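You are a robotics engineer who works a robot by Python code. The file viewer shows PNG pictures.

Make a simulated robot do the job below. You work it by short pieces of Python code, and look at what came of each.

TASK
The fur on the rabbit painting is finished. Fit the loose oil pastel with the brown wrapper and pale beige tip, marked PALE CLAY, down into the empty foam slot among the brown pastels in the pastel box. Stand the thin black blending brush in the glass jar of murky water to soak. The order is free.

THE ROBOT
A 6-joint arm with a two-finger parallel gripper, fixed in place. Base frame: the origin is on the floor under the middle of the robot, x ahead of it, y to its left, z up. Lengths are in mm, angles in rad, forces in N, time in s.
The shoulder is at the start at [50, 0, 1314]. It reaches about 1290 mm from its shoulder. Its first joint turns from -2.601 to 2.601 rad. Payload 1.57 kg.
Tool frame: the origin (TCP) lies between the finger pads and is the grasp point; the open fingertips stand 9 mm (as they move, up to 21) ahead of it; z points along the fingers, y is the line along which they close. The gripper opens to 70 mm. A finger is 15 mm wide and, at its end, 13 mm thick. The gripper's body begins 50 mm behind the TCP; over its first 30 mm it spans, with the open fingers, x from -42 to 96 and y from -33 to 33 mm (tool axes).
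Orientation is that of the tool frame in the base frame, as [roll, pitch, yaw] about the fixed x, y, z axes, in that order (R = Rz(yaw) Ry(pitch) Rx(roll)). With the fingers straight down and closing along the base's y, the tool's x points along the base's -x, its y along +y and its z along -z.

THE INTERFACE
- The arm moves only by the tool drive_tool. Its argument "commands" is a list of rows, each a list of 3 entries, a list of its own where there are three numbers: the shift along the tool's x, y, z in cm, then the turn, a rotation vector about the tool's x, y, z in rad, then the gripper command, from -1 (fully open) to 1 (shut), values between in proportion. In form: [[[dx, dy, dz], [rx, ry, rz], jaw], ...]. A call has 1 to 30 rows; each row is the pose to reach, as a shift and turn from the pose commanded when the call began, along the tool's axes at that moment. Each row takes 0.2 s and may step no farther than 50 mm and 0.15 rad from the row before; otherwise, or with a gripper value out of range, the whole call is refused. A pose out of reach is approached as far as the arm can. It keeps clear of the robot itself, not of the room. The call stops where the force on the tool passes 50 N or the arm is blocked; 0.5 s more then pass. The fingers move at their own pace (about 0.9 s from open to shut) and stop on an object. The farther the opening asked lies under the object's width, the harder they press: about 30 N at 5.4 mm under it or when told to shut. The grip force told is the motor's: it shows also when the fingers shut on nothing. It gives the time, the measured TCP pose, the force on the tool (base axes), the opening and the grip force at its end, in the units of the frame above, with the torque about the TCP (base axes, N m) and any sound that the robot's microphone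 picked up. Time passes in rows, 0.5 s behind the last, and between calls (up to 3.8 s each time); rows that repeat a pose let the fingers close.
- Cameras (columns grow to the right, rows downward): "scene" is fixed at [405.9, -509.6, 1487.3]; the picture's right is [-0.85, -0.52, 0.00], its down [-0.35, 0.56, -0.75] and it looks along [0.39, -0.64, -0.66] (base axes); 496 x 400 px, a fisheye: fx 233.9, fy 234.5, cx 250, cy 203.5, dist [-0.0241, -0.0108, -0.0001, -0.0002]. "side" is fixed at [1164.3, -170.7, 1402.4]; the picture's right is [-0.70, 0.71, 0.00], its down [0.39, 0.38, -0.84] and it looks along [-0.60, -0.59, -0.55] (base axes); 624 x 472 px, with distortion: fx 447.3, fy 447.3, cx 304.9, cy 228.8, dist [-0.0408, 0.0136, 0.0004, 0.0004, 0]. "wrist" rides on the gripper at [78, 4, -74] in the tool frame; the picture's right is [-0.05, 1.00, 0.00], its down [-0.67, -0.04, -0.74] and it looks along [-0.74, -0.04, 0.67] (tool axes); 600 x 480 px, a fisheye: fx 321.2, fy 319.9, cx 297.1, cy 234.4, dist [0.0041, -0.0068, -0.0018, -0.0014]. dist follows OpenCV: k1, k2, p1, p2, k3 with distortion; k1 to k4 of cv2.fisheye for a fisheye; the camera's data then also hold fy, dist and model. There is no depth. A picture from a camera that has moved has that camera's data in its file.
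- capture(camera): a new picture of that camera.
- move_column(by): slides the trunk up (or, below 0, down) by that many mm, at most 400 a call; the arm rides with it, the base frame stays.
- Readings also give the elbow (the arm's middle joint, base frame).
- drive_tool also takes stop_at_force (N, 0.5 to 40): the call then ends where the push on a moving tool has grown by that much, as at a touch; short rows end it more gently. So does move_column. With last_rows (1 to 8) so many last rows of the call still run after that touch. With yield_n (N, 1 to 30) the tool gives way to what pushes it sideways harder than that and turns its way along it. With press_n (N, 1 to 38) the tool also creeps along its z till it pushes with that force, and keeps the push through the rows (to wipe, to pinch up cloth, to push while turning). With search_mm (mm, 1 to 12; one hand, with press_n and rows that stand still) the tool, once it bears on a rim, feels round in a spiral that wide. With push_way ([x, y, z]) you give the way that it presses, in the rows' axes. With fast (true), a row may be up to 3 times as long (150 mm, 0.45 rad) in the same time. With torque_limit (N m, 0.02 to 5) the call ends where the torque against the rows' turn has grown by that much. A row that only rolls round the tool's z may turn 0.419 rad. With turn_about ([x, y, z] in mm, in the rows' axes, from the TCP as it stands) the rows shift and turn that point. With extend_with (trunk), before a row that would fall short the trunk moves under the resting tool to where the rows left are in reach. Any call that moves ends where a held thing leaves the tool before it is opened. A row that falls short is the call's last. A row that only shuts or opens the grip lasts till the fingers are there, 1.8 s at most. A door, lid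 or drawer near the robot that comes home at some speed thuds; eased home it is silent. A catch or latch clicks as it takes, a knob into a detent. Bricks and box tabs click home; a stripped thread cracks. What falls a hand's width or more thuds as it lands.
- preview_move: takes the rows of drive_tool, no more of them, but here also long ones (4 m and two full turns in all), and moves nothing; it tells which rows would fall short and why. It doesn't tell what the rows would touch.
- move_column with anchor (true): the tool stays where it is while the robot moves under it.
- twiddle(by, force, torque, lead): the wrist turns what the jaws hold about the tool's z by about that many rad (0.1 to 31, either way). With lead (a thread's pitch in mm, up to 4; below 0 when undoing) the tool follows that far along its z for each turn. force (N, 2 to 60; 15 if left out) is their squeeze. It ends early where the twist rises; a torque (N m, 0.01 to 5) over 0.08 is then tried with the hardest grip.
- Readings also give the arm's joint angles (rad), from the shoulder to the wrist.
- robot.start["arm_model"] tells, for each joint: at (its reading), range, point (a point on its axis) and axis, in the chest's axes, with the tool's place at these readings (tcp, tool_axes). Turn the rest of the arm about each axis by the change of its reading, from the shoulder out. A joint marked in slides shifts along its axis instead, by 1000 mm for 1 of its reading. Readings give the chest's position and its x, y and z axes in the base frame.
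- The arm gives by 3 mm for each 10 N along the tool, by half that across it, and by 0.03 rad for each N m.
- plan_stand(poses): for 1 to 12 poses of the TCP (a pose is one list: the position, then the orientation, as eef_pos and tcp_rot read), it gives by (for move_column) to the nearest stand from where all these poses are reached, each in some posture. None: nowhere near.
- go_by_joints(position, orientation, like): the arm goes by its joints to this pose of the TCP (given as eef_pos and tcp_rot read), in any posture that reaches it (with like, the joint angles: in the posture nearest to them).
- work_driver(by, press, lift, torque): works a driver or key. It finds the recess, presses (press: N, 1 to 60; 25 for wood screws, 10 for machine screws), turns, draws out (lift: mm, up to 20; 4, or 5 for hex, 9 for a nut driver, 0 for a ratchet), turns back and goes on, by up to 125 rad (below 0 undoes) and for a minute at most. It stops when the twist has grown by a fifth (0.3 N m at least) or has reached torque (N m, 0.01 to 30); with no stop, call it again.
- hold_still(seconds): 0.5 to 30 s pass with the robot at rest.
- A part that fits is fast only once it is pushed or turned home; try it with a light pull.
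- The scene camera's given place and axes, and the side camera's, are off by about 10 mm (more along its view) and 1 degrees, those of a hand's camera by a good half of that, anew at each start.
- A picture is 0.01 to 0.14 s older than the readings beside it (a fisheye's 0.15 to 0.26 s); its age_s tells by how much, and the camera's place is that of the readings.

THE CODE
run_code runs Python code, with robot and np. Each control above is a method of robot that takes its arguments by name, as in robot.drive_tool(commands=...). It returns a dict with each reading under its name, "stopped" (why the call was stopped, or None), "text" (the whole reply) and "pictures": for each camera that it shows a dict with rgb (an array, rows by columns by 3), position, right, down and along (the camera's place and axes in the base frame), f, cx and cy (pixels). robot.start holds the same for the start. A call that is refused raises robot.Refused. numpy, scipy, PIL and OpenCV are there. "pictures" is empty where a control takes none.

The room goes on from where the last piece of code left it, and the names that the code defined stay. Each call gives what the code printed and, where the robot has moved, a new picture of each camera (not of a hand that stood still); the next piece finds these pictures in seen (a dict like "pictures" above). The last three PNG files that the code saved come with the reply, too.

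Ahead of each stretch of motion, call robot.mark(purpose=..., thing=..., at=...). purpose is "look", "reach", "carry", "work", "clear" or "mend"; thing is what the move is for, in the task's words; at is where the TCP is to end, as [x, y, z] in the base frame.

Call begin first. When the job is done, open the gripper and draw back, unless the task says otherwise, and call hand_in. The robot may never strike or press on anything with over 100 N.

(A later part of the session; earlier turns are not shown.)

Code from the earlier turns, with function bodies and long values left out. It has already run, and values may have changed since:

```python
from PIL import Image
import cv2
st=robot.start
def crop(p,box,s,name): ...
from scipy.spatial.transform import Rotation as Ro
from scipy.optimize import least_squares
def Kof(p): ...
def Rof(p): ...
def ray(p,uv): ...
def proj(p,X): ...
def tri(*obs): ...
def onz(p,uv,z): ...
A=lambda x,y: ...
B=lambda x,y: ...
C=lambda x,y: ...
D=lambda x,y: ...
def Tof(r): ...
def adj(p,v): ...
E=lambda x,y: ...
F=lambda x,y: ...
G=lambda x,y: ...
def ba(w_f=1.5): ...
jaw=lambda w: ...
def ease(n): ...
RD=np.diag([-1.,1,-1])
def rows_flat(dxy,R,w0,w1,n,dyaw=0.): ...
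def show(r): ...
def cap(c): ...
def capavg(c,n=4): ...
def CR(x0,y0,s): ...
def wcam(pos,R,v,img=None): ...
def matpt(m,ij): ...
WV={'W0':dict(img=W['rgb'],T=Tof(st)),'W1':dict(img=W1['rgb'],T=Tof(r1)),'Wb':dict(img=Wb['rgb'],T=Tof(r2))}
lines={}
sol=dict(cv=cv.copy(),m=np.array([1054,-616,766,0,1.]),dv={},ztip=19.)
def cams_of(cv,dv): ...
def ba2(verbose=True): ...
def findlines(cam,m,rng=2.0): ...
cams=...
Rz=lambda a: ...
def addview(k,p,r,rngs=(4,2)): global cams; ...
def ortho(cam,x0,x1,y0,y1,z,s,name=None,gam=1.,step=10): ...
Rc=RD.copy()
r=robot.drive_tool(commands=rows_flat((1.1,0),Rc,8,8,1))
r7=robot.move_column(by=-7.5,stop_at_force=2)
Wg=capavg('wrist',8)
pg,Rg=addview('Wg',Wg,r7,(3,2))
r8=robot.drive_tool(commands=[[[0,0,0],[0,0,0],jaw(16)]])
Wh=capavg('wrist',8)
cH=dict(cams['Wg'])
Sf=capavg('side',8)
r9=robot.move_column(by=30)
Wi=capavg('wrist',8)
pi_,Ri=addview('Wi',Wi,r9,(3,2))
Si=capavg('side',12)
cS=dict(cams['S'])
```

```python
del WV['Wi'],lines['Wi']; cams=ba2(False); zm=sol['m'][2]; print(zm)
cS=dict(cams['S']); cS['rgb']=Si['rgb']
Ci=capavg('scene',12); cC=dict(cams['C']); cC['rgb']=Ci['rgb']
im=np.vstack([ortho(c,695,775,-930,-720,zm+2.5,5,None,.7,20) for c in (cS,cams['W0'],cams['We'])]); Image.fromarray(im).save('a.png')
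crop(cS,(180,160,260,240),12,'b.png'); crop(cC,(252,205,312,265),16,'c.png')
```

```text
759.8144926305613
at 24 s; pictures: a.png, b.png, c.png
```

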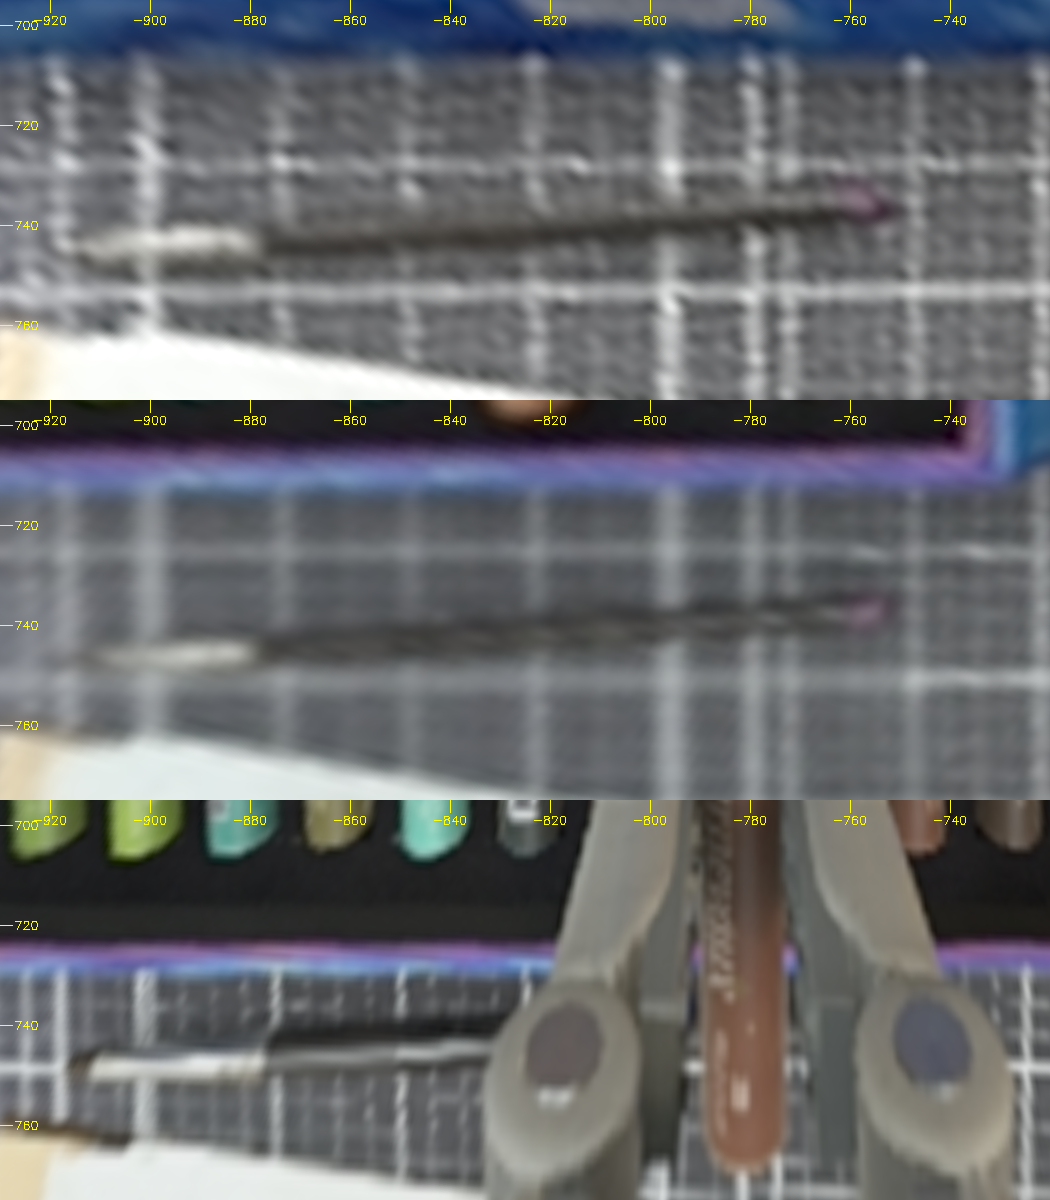

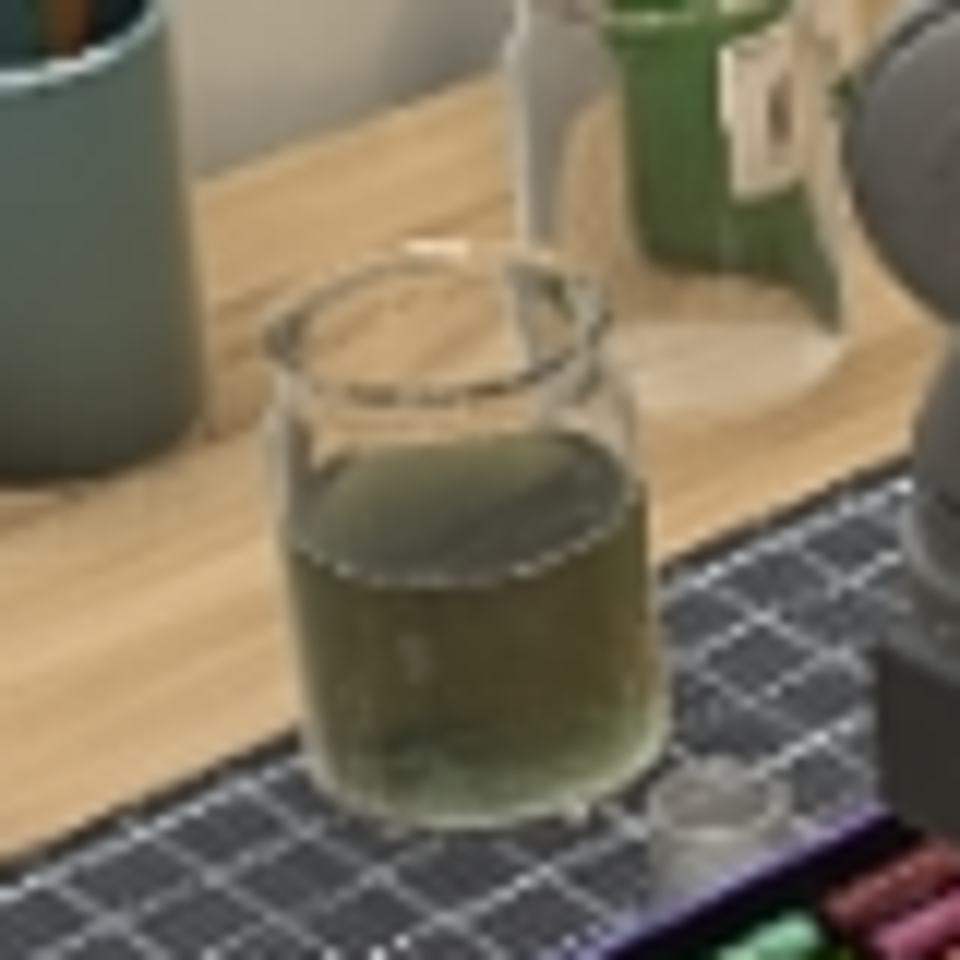

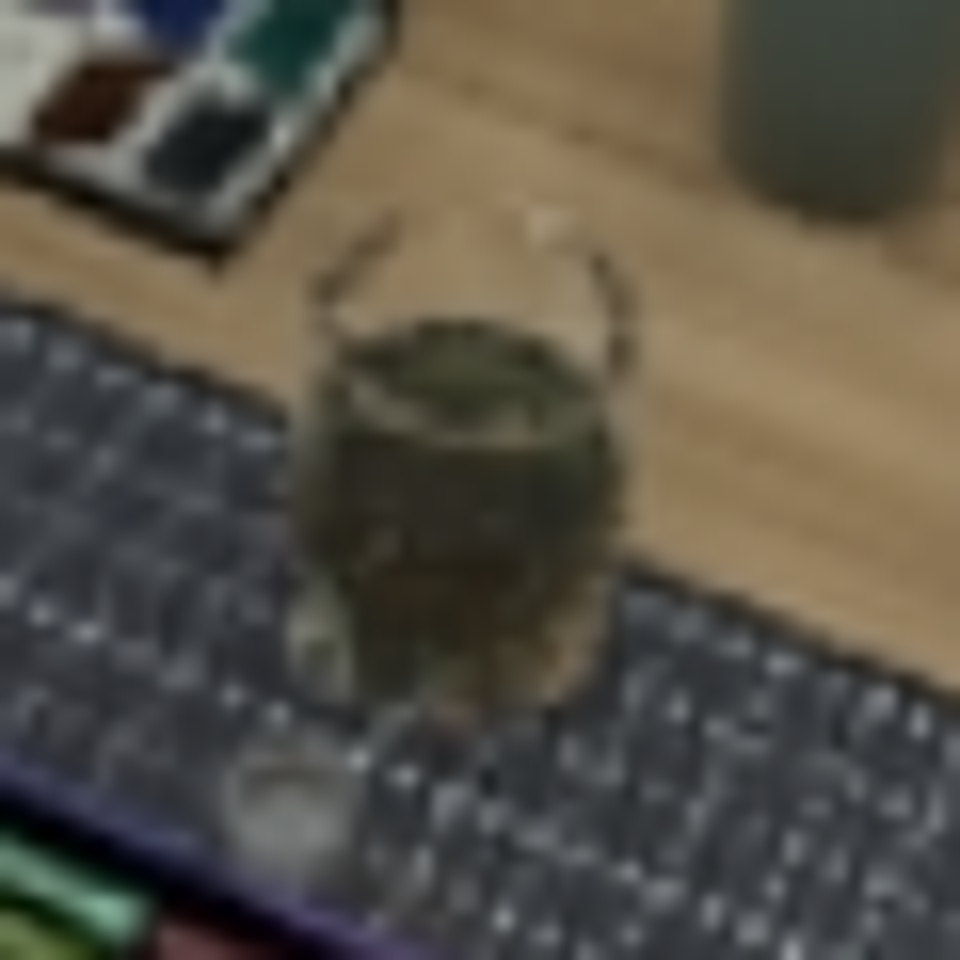

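```python
s_,k_=CR(180,160,12),CR(252,205,16)
J,e=tri((cS,s_(437,323)),(cC,k_(474,316))); print(J,e)
print('rim dia',np.linalg.norm(onz(cS,s_(265,345),J[2])-onz(cS,s_(610,300),J[2])))
bot=np.array([onz(cS,s_(*u),zm) for u in ((312,770),(370,815),(460,828),(570,808),(650,765),(668,725))]); print(bot)
o=least_squares(lambda x:np.linalg.norm(bot[:,:2]-x[:2],axis=1)-x[2],[609,-1048,40]); print(o.x)
print('cup',tri((cS,(179,161)),(cC,(307,194))),'brush tops',tri((cS,(153,128)),(cC,(305,168))),tri((cS,(186,118)),(cC,(326,175))))
print('jar2',tri((cS,(235,157)),(cC,(330,219))),'spray',tri((cS,(240,102)),(cC,(366,191))),'small',tri((cS,s_(720,795)),(cC,k_(292,785))))
```

```text
[  604.76 -1051.09   868.98] [0.0, 0.0]
rim dia 73.13282500201599
[[  635.91 -1075.23   759.81]
 [  637.67 -1050.56   759.81]
 [  626.88 -1032.04   759.81]
 [  604.99 -1021.33   759.81]
 [  581.64 -1022.9    759.81]
 [  568.34 -1033.51   759.81]]
[  598.09 -1060.76    40.62]
cup (array([  583.46, -1262.52,   867.68]), [1.8, 1.8]) brush tops (array([  622.6 , -1302.61,   965.02]), [0.4, 0.4]) (array([  526.55, -1286.36,   974.61]), [1.2, 1.2])
jar2 (array([  450.89, -1172.89,   865.22]), [1.6, 1.6]) spray (array([  354.84, -1255.14,   989.23]), [1.5, 1.5]) small (array([ 602.46, -969.31,  786.05]), [1.0, 1.0])
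at 24 s; pictures: none, as the robot has not moved
```

```python
robot.mark(purpose='reach',thing='thin black blending brush',at=[737.8,-779,781.5])
yawb=np.arctan2(-165,10.3)
r=robot.drive_tool(commands=rows_flat((737.8-645.7,-779+784.8),RD,16,21,16,yawb)); show(r); Rc=Rz(yawb)@RD
r10=robot.move_column(by=-28); show(r10)
Wj=capavg('wrist',8)
pj,Rj=addview('Wj',Wj,r10,(4,3,2)); print(pj,Ro.from_matrix(Rj@Rc.T).as_rotvec()*1e3)
ortho(cams['Wj'],695,775,-930,-720,zm+2.7,6,'a.png',.6,10); crop(Wj,(200,80,420,300),5,'b.png')
```

```text
{'stopped': None, 't': 27.9, 'eef_pos': [739.2, -779.7, 838.5], 'tcp_rot': [-3.139, 0.002, 1.633], 'contact_force': [0.9, 0.2, 0.8], 'torque': [-0.01, -0.04, -0.03], 'width': 21.6, 'grip_force': 0.0, 'joint angles': [0.846, 0.0, 0.279, 0.281, -0.003, -1.573, 0.661], 'chest position': [1.4, 0.2, 1024.6], 'trunk travel left (down, up)': [-520.0, 450.0]}
{'stopped': None, 't': 28.9, 'eef_pos': [738.0, -779.8, 810.3], 'tcp_rot': [-3.138, 0.002, 1.636], 'contact_force': [-0.5, 0.4, -0.6], 'torque': [0.0, 0.0, 0.0], 'width': 21.6, 'grip_force': 0.0, 'joint angles': [0.846, 0.0, 0.279, 0.281, -0.003, -1.571, 0.66], 'chest position': [-0.4, 0.7, 997.6], 'trunk travel left (down, up)': [-492.0, 478.0]}
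Wj 170
Wj 164
Wj 154
rms 0.7120424774197607 m [1055.53 -621.52  760.52    0.1   100.07   20.2 ] [0.77 0.81 0.73 0.12 0.14 0.67]
[[-4.27  2.56  4.59  0.25 -0.07  0.1 ]
 [-0.16  3.51 -5.08 -0.61  0.19  0.35]
 [-5.79 -1.34 -8.83 -0.22 -0.27  0.45]]
W0 [-0.72  0.44  0.18 -0.58 -0.58  0.95]
W1 [-0.14  0.74  0.27  0.3   0.9  -0.02]
Wb [-0.14 -1.72 -0.14  0.66  0.2   0.98]
Wc [-1.18 -0.9   1.28  2.93  1.26 -1.2 ]
We [ 0.59  0.34 -0.06 -1.47 -1.47  0.18]
Wf [-0.19 -1.03  0.36  0.92  0.77 -0.5 ]
Wg [ 0.79  0.66 -0.66 -1.67 -2.08  0.43]
Wj [ 0.54  0.18 -0.94  0.18  0.36 -1.32]
[ 738.54 -779.62  809.36] [-2.04  3.82  1.54]
at 29 s; pictures: scene, wrist, side, a.png, b.png
```

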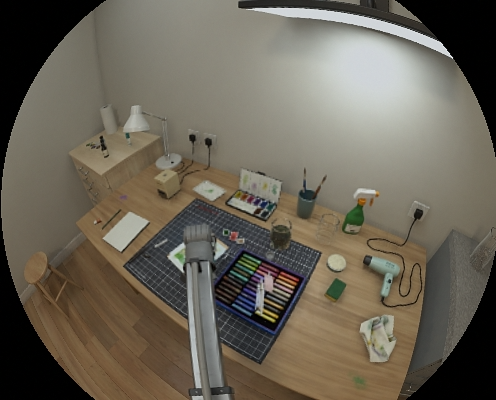

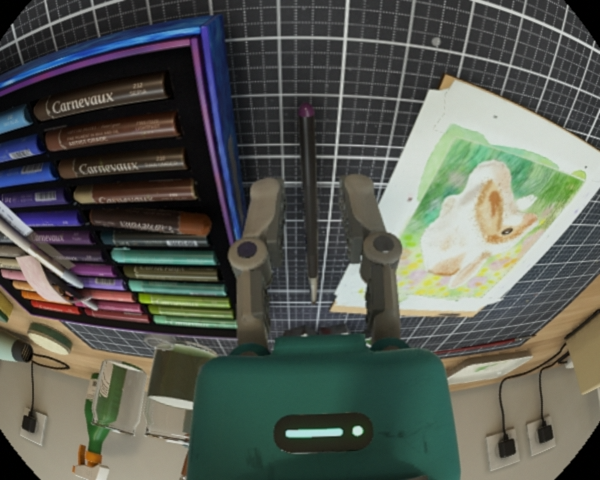

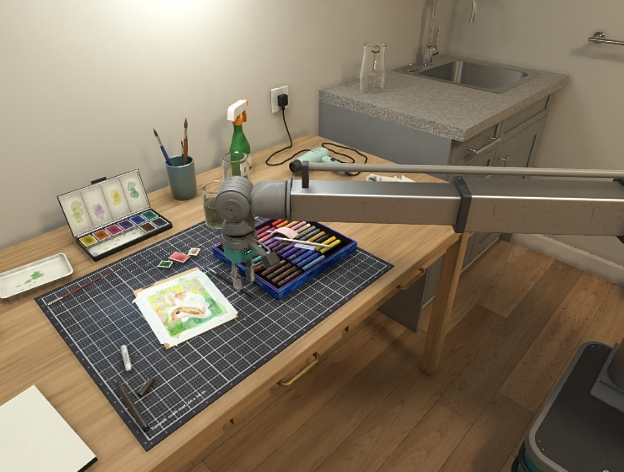

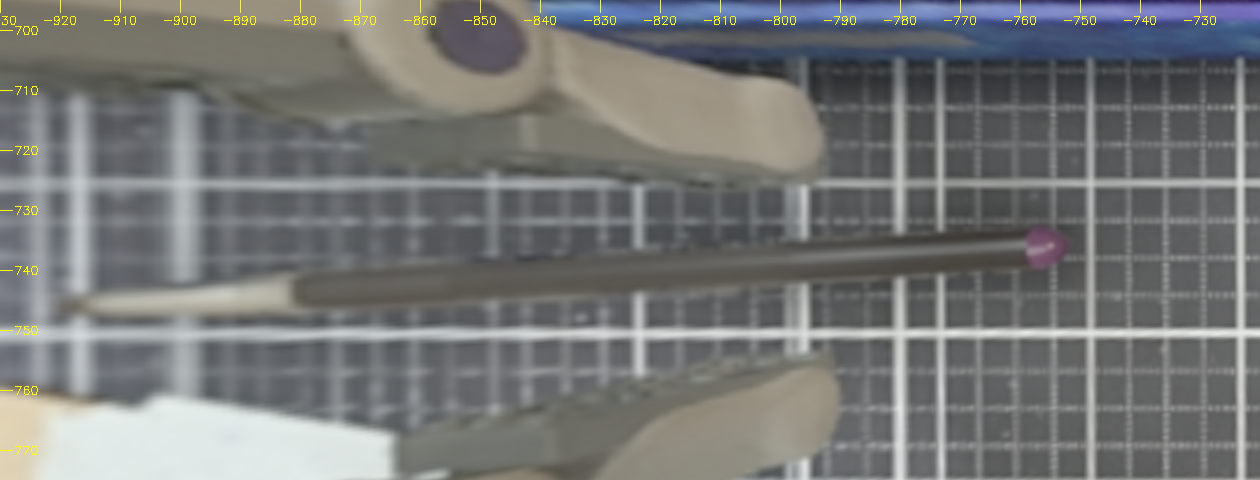

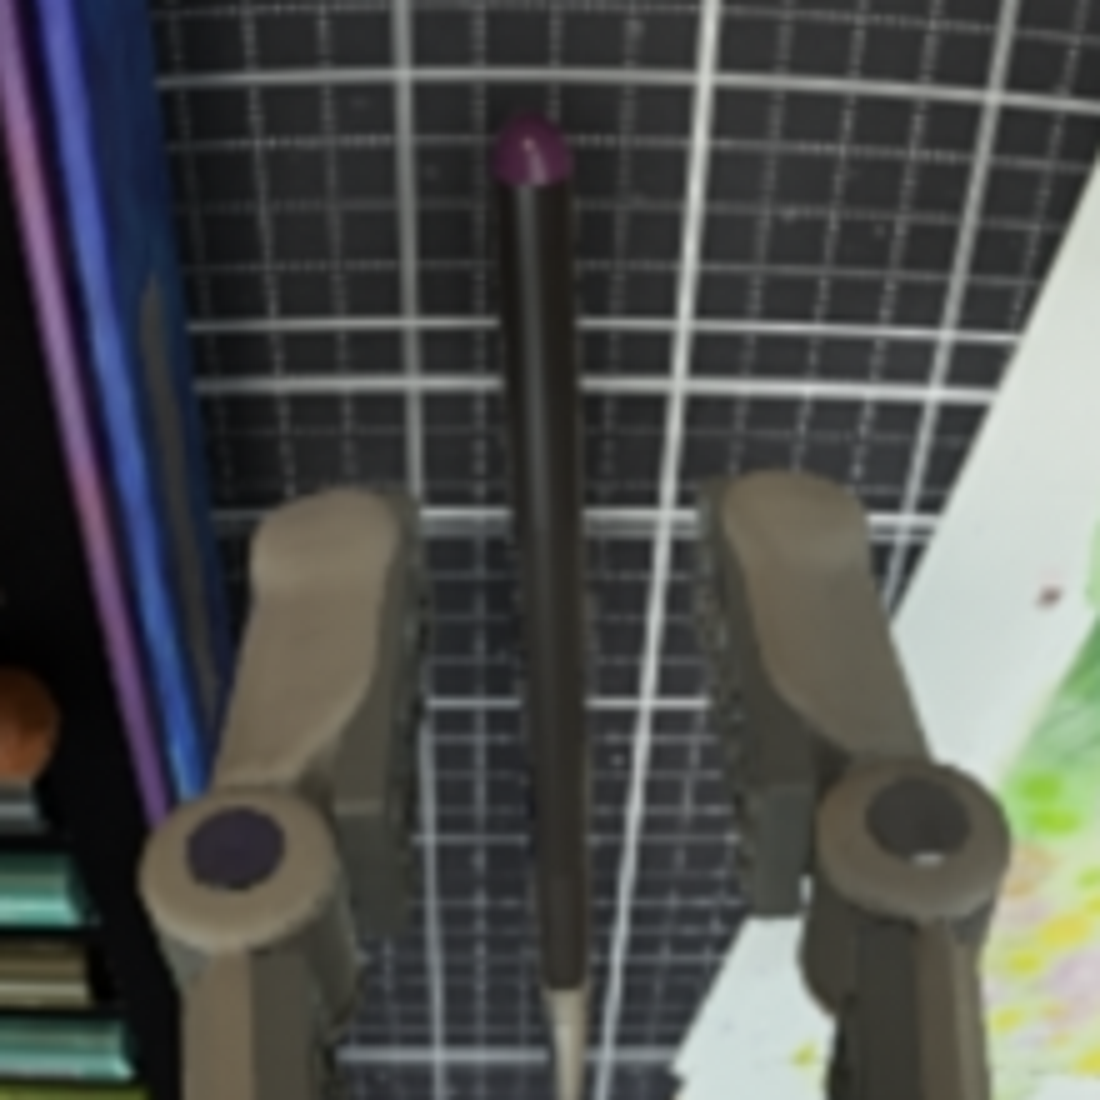

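```python
r11=robot.move_column(by=-27.3,stop_at_force=3); show(r11)
Wk=capavg('wrist',8)
pk,Rk=addview('Wk',Wk,r11,(4,3,2)); zm=sol['m'][2]; print(pk,pk[2]-zm,WV['Wc']['T'][0][2]+sol['dv']['Wc'][2]-zm)
crop(Wk,(200,120,420,340),5,'b.png')
```

```text
{'stopped': 'the force on the tool changed by as much as was asked; the commanded pose is now the measured one', 't': 31.4, 'eef_pos': [737.1, -779.5, 784.4], 'tcp_rot': [-3.138, 0.002, 1.636], 'contact_force': [0.7, 0.1, 0.2], 'torque': [-0.01, 0.01, 0.02], 'width': 21.6, 'grip_force': 0.0, 'joint angles': [0.846, 0.0, 0.279, 0.281, -0.003, -1.571, 0.66], 'chest position': [-0.2, 0.3, 969.7], 'trunk travel left (down, up)': [-465.0, 505.0]}
Wk 119
Wk 120
Wk 105
rms 0.7345043494067958 m [1055.07 -621.61  760.95    0.07  100.03   20.28] [0.71 0.79 0.69 0.12 0.14 0.66]
[[-4.26  2.19  4.9   0.26 -0.05  0.11]
 [-0.09  3.52 -5.27 -0.61  0.2   0.36]
 [-5.7  -1.35 -9.19 -0.22 -0.3   0.47]]
W0 [-0.62  0.36  0.17 -0.5  -0.57  1.11]
W1 [-0.2   0.66  0.25  0.37  1.    0.13]
Wb [-0.24 -1.83 -0.03  0.73  0.22  1.14]
Wc [-1.29 -1.    1.43  3.07  1.27 -1.02]
We [ 0.55  0.41  0.07 -1.32 -1.48  0.36]
Wf [-0.24 -0.96  0.5   1.06  0.76 -0.32]
Wg [ 0.75  0.73 -0.51 -1.52 -2.08  0.62]
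Wj [ 0.13 -0.04 -0.79  0.18  0.22 -1.13]
Wk [ 0.84  0.25 -0.6  -0.13  0.58 -1.44]
[ 737.94 -779.25  783.8 ] 22.853019749853047 24.18228894220931
at 31 s; pictures: scene, wrist, side, b.png
```

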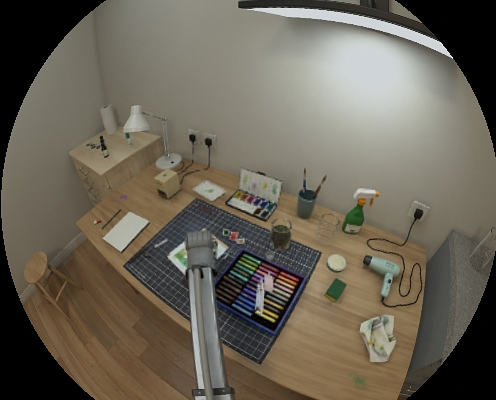

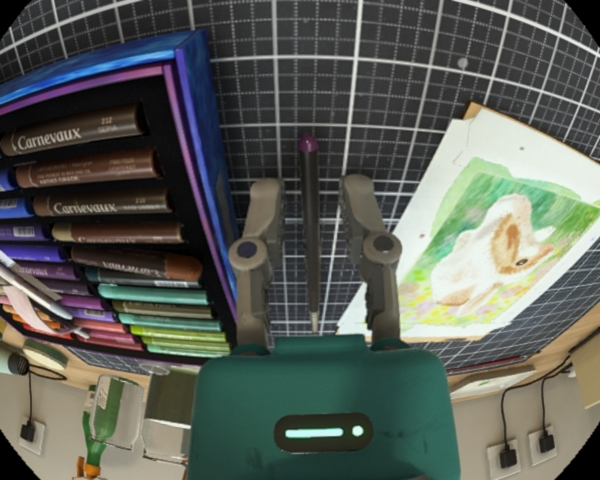

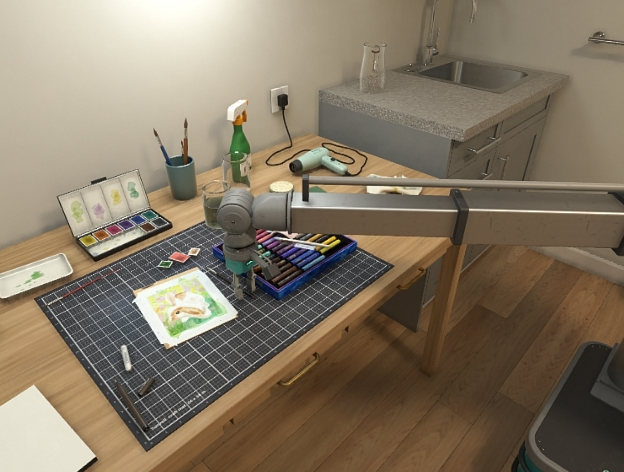

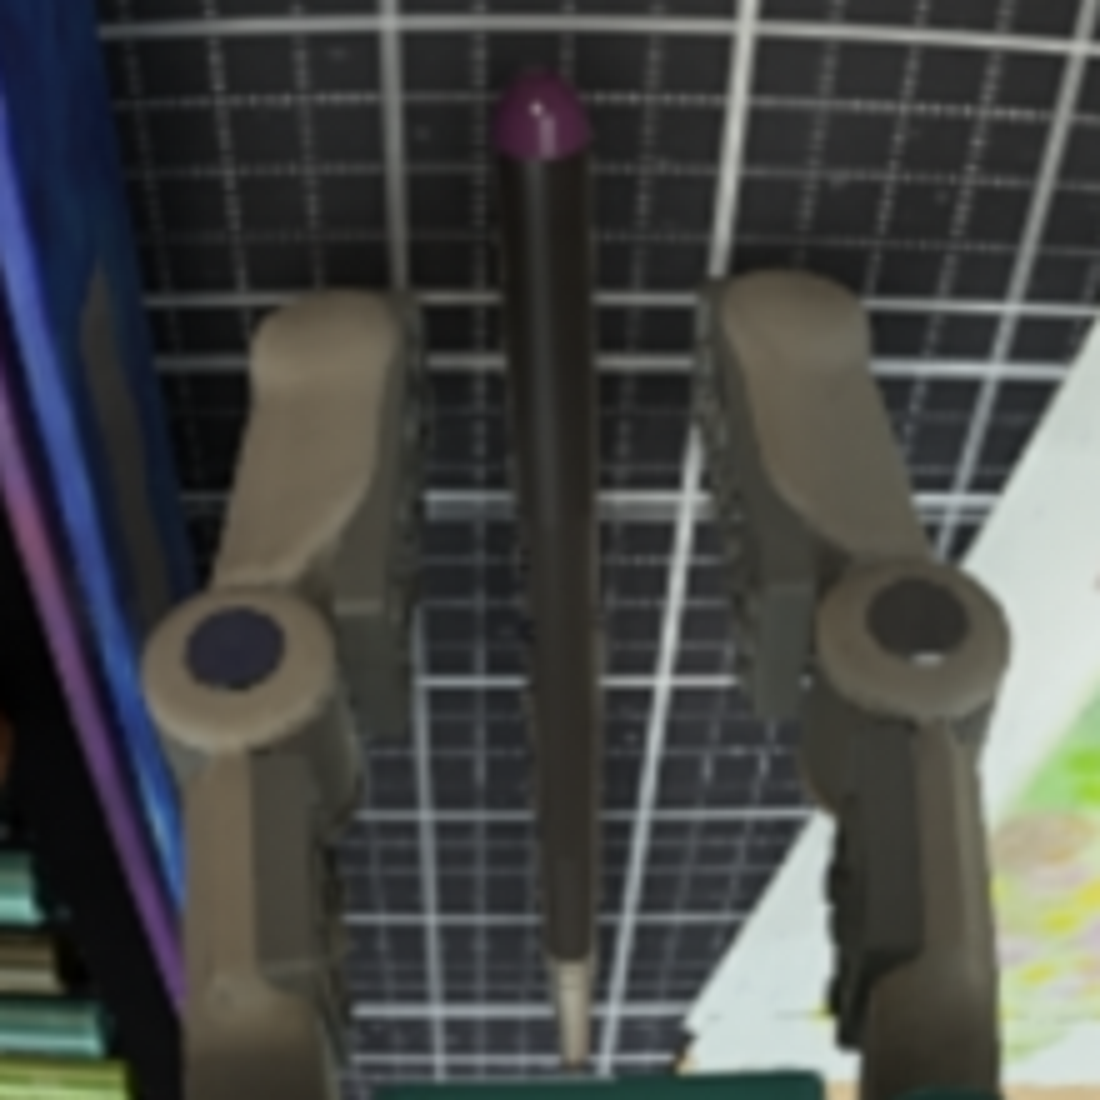

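```python
r12=robot.drive_tool(commands=[[[0,0,0],[0,0,0],jaw(2.5)]]); show(r12)
Wl=capavg('wrist',6); crop(Wl,(200,120,420,340),5,'b.png')
am=st['arm_model']
def fk(q,cz):
    p=np.array(am['tcp'],float); R=np.array(am['tool_axes'],float).T
    for i in range(6,-1,-1):
        d=q[i]-am['at'][i]; a=np.array(am['axis'][i],float)
        if np.linalg.norm(a)==0: continue
        a/=np.linalg.norm(a)
        if am['slides'][i]: p=p+a*d*1000
        else:
            Q=Ro.from_rotvec(a*d).as_matrix(); o=np.array(am['point'][i]); p=o+Q@(p-o); R=Q@R
    return p+[0,0,cz],R
def ik(xy,R,q0):
    def mk(x): return np.array([x[0],0,x[1],x[1],x[2],x[3],x[4]])
    def f(x):
        p,Q=fk(mk(x),0); return np.r_[p[:2]-xy,300*Ro.from_matrix(Q@R.T).as_rotvec()]
    o=least_squares(f,[q0[0],q0[2],q0[4],q0[5],q0[6]]); return mk(o.x),o.cost
q0=np.array(r12['joint angles']); print(fk(q0,r12['chest position'][2]))
cS=dict(cams['S']); cC=dict(cams['C'])
J,e=tri((cS,s_(437,323)),(cC,k_(474,316))); print(J,e)
az,el=np.radians(-28),np.radians(18)
h=np.array([np.cos(az),np.sin(az),0]); zt=h*np.cos(el)-[0,0,np.sin(el)]; xt=h*np.sin(el)+[0,0,np.cos(el)]
RJ=np.c_[xt,np.cross(zt,xt),zt]
tipT=np.array([-139.,0,19.])
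tipgoal=np.r_[J[:2],768]-h*17
pJ=tipgoal-RJ@tipT; print('TCP at the bottom',pJ)
q1,c=ik(pJ[:2],RJ,[1.17,0,.29,.29,-1.,-.75,2.2]); print(q1,c)
q1b,c=ik(pJ[:2],RJ,[1.17,0,.29,.29,1.,-.75,2.2]); print(q1b,c)
```

```text
{'stopped': None, 't': 32.5, 'eef_pos': [737.2, -779.5, 784.5], 'tcp_rot': [-3.139, 0.002, 1.632], 'contact_force': [-0.3, 0.0, 0.3], 'torque': [0.01, 0.01, -0.06], 'width': 7.5, 'grip_force': 25.8, 'joint angles': [0.846, 0.0, 0.279, 0.281, -0.003, -1.571, 0.661], 'chest position': [-0.2, 0.3, 969.7], 'trunk travel left (down, up)': [-465.0, 505.0]}
(array([ 738.83, -778.91,  783.81]), array([[-0.06,  1.  , -0.  ],
       [ 1.  ,  0.06, -0.  ],
       [-0.  , -0.  , -1.  ]]))
[  603.5  -1050.6    870.06] [0.0, 0.0]
TCP at the bottom [  610.46 -1054.3    906.07]
[ 1.18  0.    0.29  0.29  1.1  -0.75  1.93] 7.768189069000244e-24
[ 1.18  0.    0.29  0.29  1.1  -0.75  1.93] 2.5237301758870477e-25
at 33 s; pictures: scene, wrist, side, b.png
```

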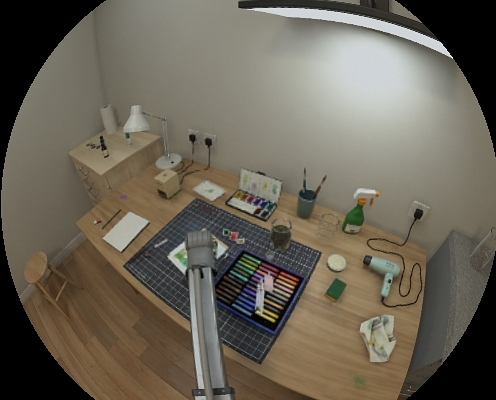

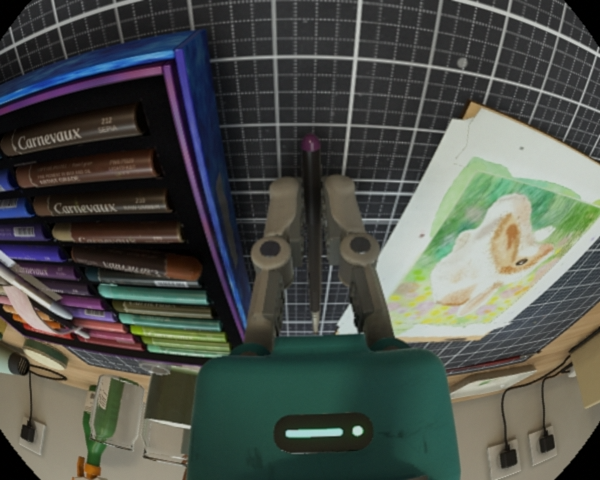

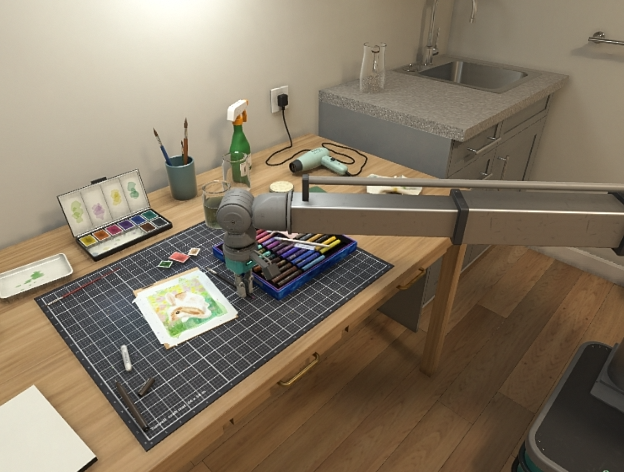

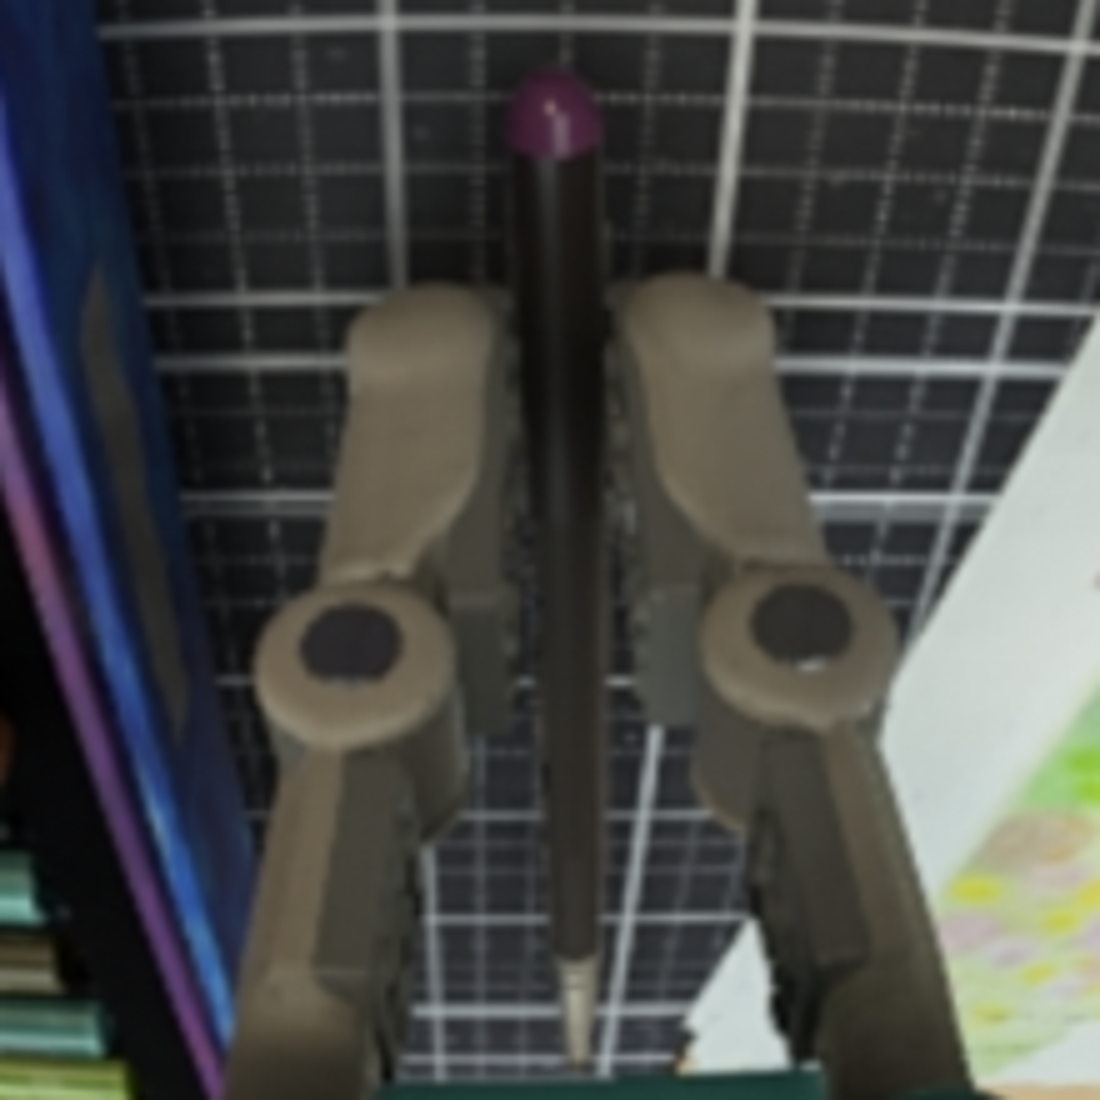

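```python
robot.mark(purpose='carry',thing='thin black blending brush',at=[610.5,-1054.3,906])
r13=robot.move_column(by=135); show(r13)
Wm=capavg('wrist',6); crop(Wm,(200,120,420,340),5,'b.png')
q0=np.array(r13['joint angles']); cz=r13['chest position'][2]
def rows_joint(q0,q1,n,w0,w1):
    pa,Ra=fk(q0,0); rows=[]
    for s in ease(n):
        p,R=fk(q0+(q1-q0)*s,0); rows.append([list(map(float,Ra.T@(p-pa)/10)),list(map(float,Ro.from_matrix(Ra.T@R).as_rotvec())),jaw(w0+(w1-w0)*s)])
    return rows
for s in np.linspace(0,1,11):
    p,R=fk(q0+(q1-q0)*s,cz); t=p+R@tipT; print(round(s,1),p,t,round(np.linalg.norm(t[:2]-J[:2])))
rows=rows_joint(q0,q1,26,2.5,2.5)
rr=Ro.from_rotvec([r[1] for r in rows]); print(max((rr[:-1].inv()*rr[1:]).magnitude()))
print(robot.preview_move(commands=rows)['text'])
```

```text
{'stopped': None, 't': 34.7, 'eef_pos': [737.6, -778.7, 917.5], 'tcp_rot': [-3.139, 0.002, 1.632], 'contact_force': [0.2, 0.5, -0.5], 'torque': [0.03, 0.06, -0.04], 'width': 7.5, 'grip_force': 26.2, 'joint angles': [0.846, 0.0, 0.279, 0.281, -0.003, -1.571, 0.661], 'chest position': [1.2, -0.4, 1104.5], 'trunk travel left (down, up)': [-600.0, 370.0]}
0.0 [ 738.83 -778.91  918.61] [ 747.65 -917.66  899.85] 196
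0.1 [ 738.99 -801.    920.3 ] [ 727.75 -939.2   898.96] 167
0.2 [ 737.83 -824.26  925.43] [ 706.68 -958.06  896.99] 139
0.3 [ 734.69 -848.9   933.83] [ 685.45 -974.11  894.09] 112
0.4 [ 728.92 -875.02  945.18] [ 665.1  -987.44  890.7 ] 88
0.5 [ 719.9  -902.6   959.08] [ 646.49 -998.38  887.53] 68
0.6 [ 707.08 -931.51  975.02] [  630.28 -1007.47   885.49] 51
0.7 [ 690.   -961.52  992.43] [  616.75 -1015.49   885.64] 38
0.8 [ 668.31 -992.28 1010.68] [  605.76 -1023.37   889.01] 27
0.9 [  641.82 -1023.37  1029.11] [  596.69 -1032.1    896.56] 20
1.0 [  610.46 -1054.3   1047.06] [  588.49 -1042.62   908.99] 17
0.13782646005130111
every row is in reach
at 35 s; pictures: scene, wrist, side, b.png
```

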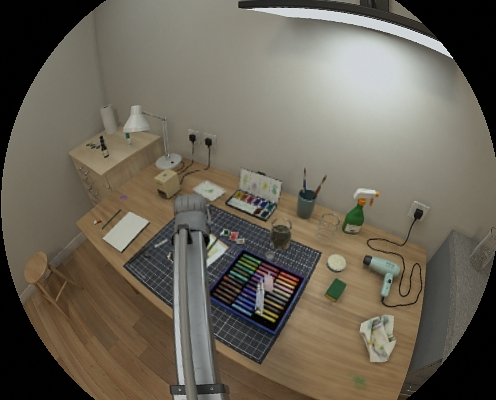

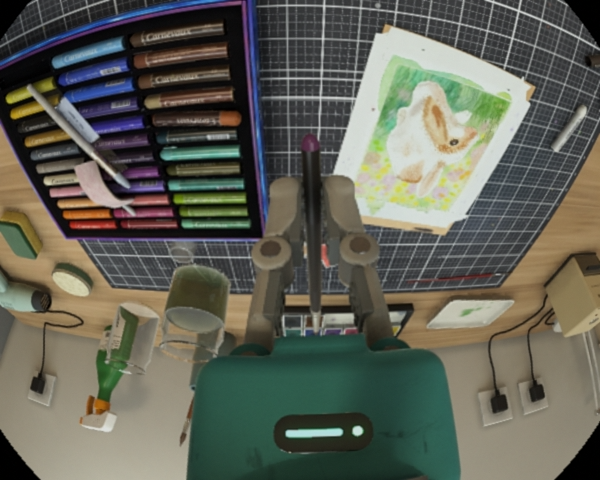

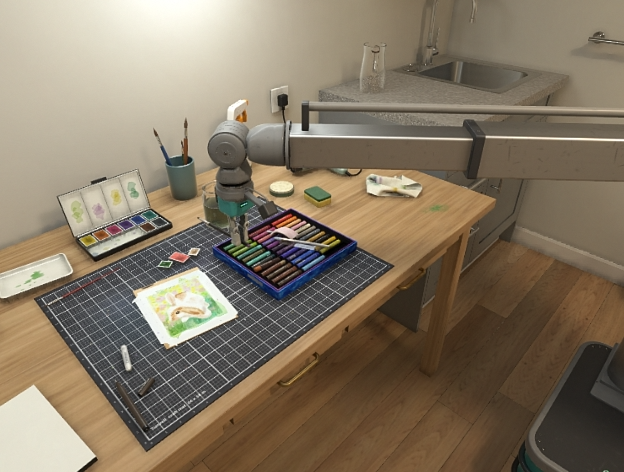

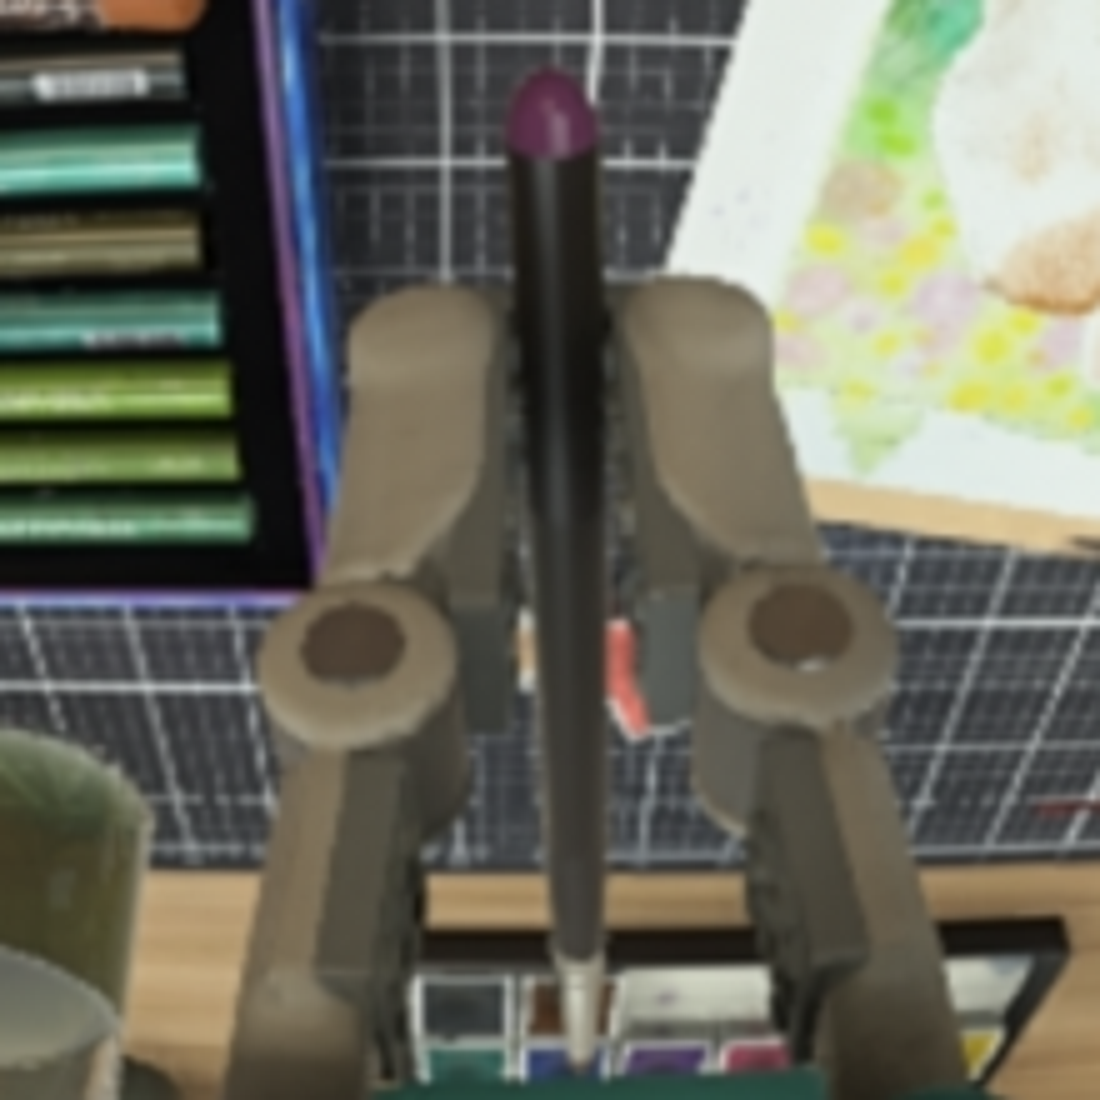

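```python
pm,Rm=addview('Wm',Wm,r13,(3,2)); cM=cams['Wm']
crop(Wm,(145,255,245,375),8,'a.png')
im=np.array(Image.open('a.png')); th=np.linspace(0,6.283,30)
for z,rad in ((J[2],36.5),(761,39)):
    for u in (proj(cM,np.c_[J[0]+rad*np.cos(th),J[1]+rad*np.sin(th),np.full(30,z)])+.5-[145,255])*8: cv2.circle(im,tuple(int(v) for v in u),2,(255,0,0),-1)
Image.fromarray(im).save('a.png')
def qpath(s,k=1.8): return q0+(q1-q0)*np.array([s**k]*4+[s]*3)
for s in np.linspace(0,1,21)[8:]:
    p,R=fk(qpath(s),cz); t=p+R@tipT; print(round(s,2),p,t,round(np.linalg.norm(t[:2]-J[:2])))
pa,Ra=fk(q0,0); rows=[]
for s in ease(28):
    p,R=fk(qpath(s),0); rows.append([list(map(float,Ra.T@(p-pa)/10)),list(map(float,Ro.from_matrix(Ra.T@R).as_rotvec())),jaw(2.5)])
rr=Ro.from_rotvec([r[1] for r in rows]); print(max((rr[:-1].inv()*rr[1:]).magnitude()))
print(robot.preview_move(commands=rows)['text'])
```

```text
Wm 276
Wm 284
rms 0.7210940257217747 m [1054.88 -621.56  760.97    0.06  100.01   20.29] [0.69 0.78 0.68 0.12 0.14 0.66]
[[-4.23  2.21  5.06  0.25 -0.04  0.11]
 [-0.07  3.57 -5.34 -0.62  0.21  0.37]
 [-5.63 -1.34 -9.33 -0.22 -0.3   0.46]]
W0 [-0.6   0.38  0.11 -0.29 -0.53  0.91]
W1 [-0.25  0.62  0.17  0.6   1.1  -0.05]
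Wb [-0.31 -1.82 -0.14  0.84  0.25  0.94]
Wc [-1.36 -0.98  1.33  3.15  1.27 -1.22]
We [ 0.5   0.52 -0.04 -1.24 -1.47  0.16]
Wf [-0.28 -0.85  0.4   1.14  0.77 -0.53]
Wg [ 0.7   0.84 -0.61 -1.45 -2.07  0.41]
Wj [-0.1  -0.01 -0.9   0.19  0.16 -1.35]
Wk [ 0.61  0.28 -0.7  -0.12  0.51 -1.66]
Wm [ 0.68 -0.22  0.94 -0.21  0.8   2.06]
0.4 [ 785.78 -824.39  945.19] [ 729.82 -940.93  890.71] 167
0.45 [ 783.93 -837.06  951.85] [ 722.11 -946.21  889.04] 158
0.5 [ 780.11 -851.22  959.09] [ 713.61 -951.91  887.53] 148
0.55 [ 774.22 -866.81  966.84] [ 704.41 -958.05  886.31] 137
0.6 [ 766.14 -883.77  975.03] [ 694.56 -964.66  885.5 ] 125
0.65 [ 755.76 -902.    983.59] [ 684.07 -971.78  885.23] 113
0.7 [ 742.99 -921.42  992.44] [ 672.96 -979.5   885.65] 99
0.75 [ 727.71 -941.88 1001.49] [ 661.18 -987.89  886.87] 85
0.8 [ 709.82 -963.25 1010.68] [ 648.66 -997.02  889.02] 70
0.85 [ 689.23 -985.37 1019.92] [  635.3  -1006.98   892.22] 54
0.9 [  665.85 -1008.06  1029.11] [  620.94 -1017.86   896.56] 37
0.95 [  639.62 -1031.1   1038.19] [  605.41 -1029.73   902.13] 21
1.0 [  610.46 -1054.3   1047.06] [  588.49 -1042.62   908.99] 17
0.12981402996258012
every row is in reach
at 35 s; pictures: scene, wrist, side, a.png
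```

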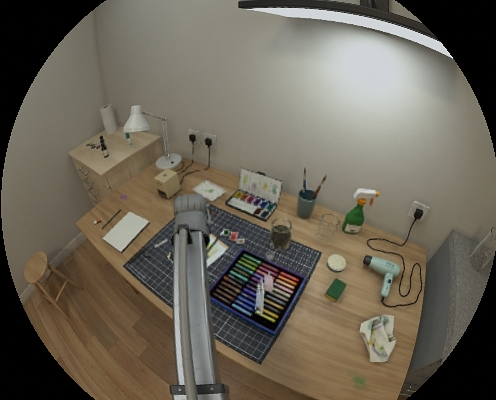

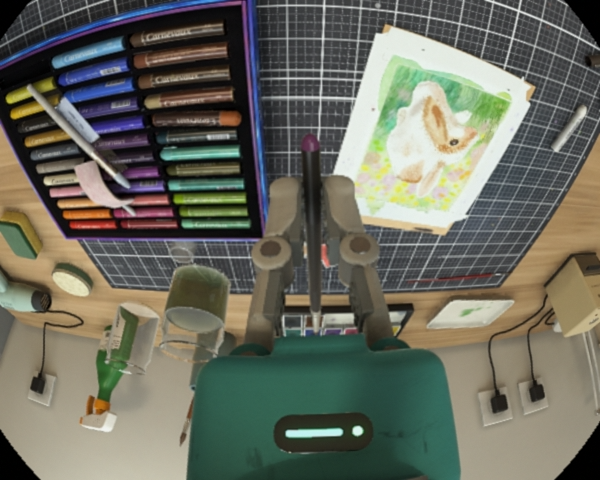

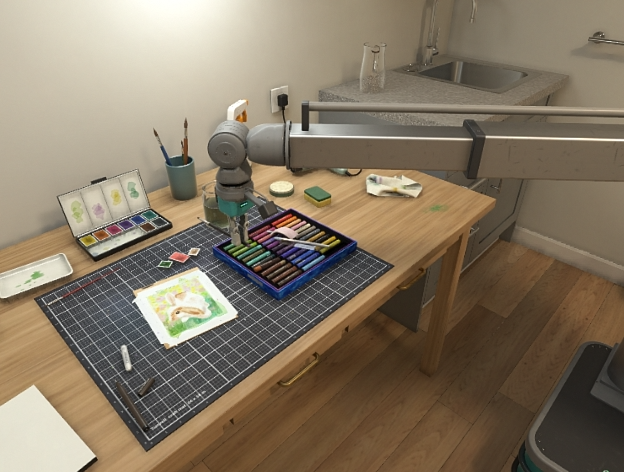

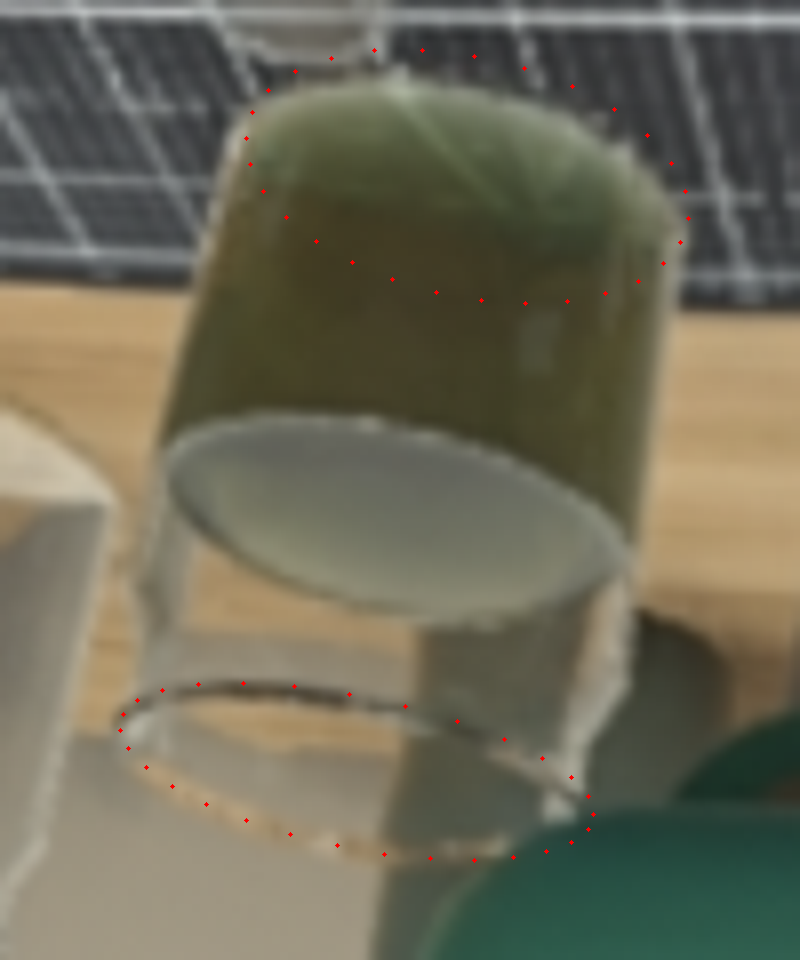

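```python
r14=robot.drive_tool(commands=rows); show(r14)
p,R=Tof(r14); print('tip',p+R@tipT)
Wn=capavg('wrist',4); Sn=capavg('side',6); Cn=capavg('scene',6)
cN=wcam(p,R,sol['cv'][2],Wn['rgb'])
def over(cam,img,box,s,name,X):
    crop({'rgb':img},box,s,name); im=np.array(Image.open(name))
    for u in (proj(cam,X)+.5-box[:2])*s: cv2.circle(im,tuple(int(v) for v in u),2,(255,0,0),-1)
    Image.fromarray(im).save(name)
rim=np.c_[J[0]+36.5*np.cos(th),J[1]+36.5*np.sin(th),np.full(30,J[2])]
X=np.vstack([rim,p+R@tipT])
over(cN,Wn['rgb'],(200,180,420,400),4,'a.png',X); over(cams['S'],Sn['rgb'],(150,70,330,240),5,'b.png',X); over(cams['C'],Cn['rgb'],(240,150,360,270),7,'c.png',X)
```

```text
{'stopped': None, 't': 40.7, 'eef_pos': [609.7, -1054.8, 1047.0], 'tcp_rot': [3.132, -1.258, -0.48], 'contact_force': [0.4, 0.3, 0.7], 'torque': [-0.03, 0.05, 0.0], 'width': 7.5, 'grip_force': 25.5, 'joint angles': [1.176, 0.0, 0.284, 0.286, 1.1, -0.744, 1.927], 'chest position': [1.1, -0.4, 1104.6], 'trunk travel left (down, up)': [-600.0, 370.0]}
tip [  587.71 -1043.56   908.9 ]
at 41 s; pictures: scene, wrist, side, a.png, b.png, c.png
```

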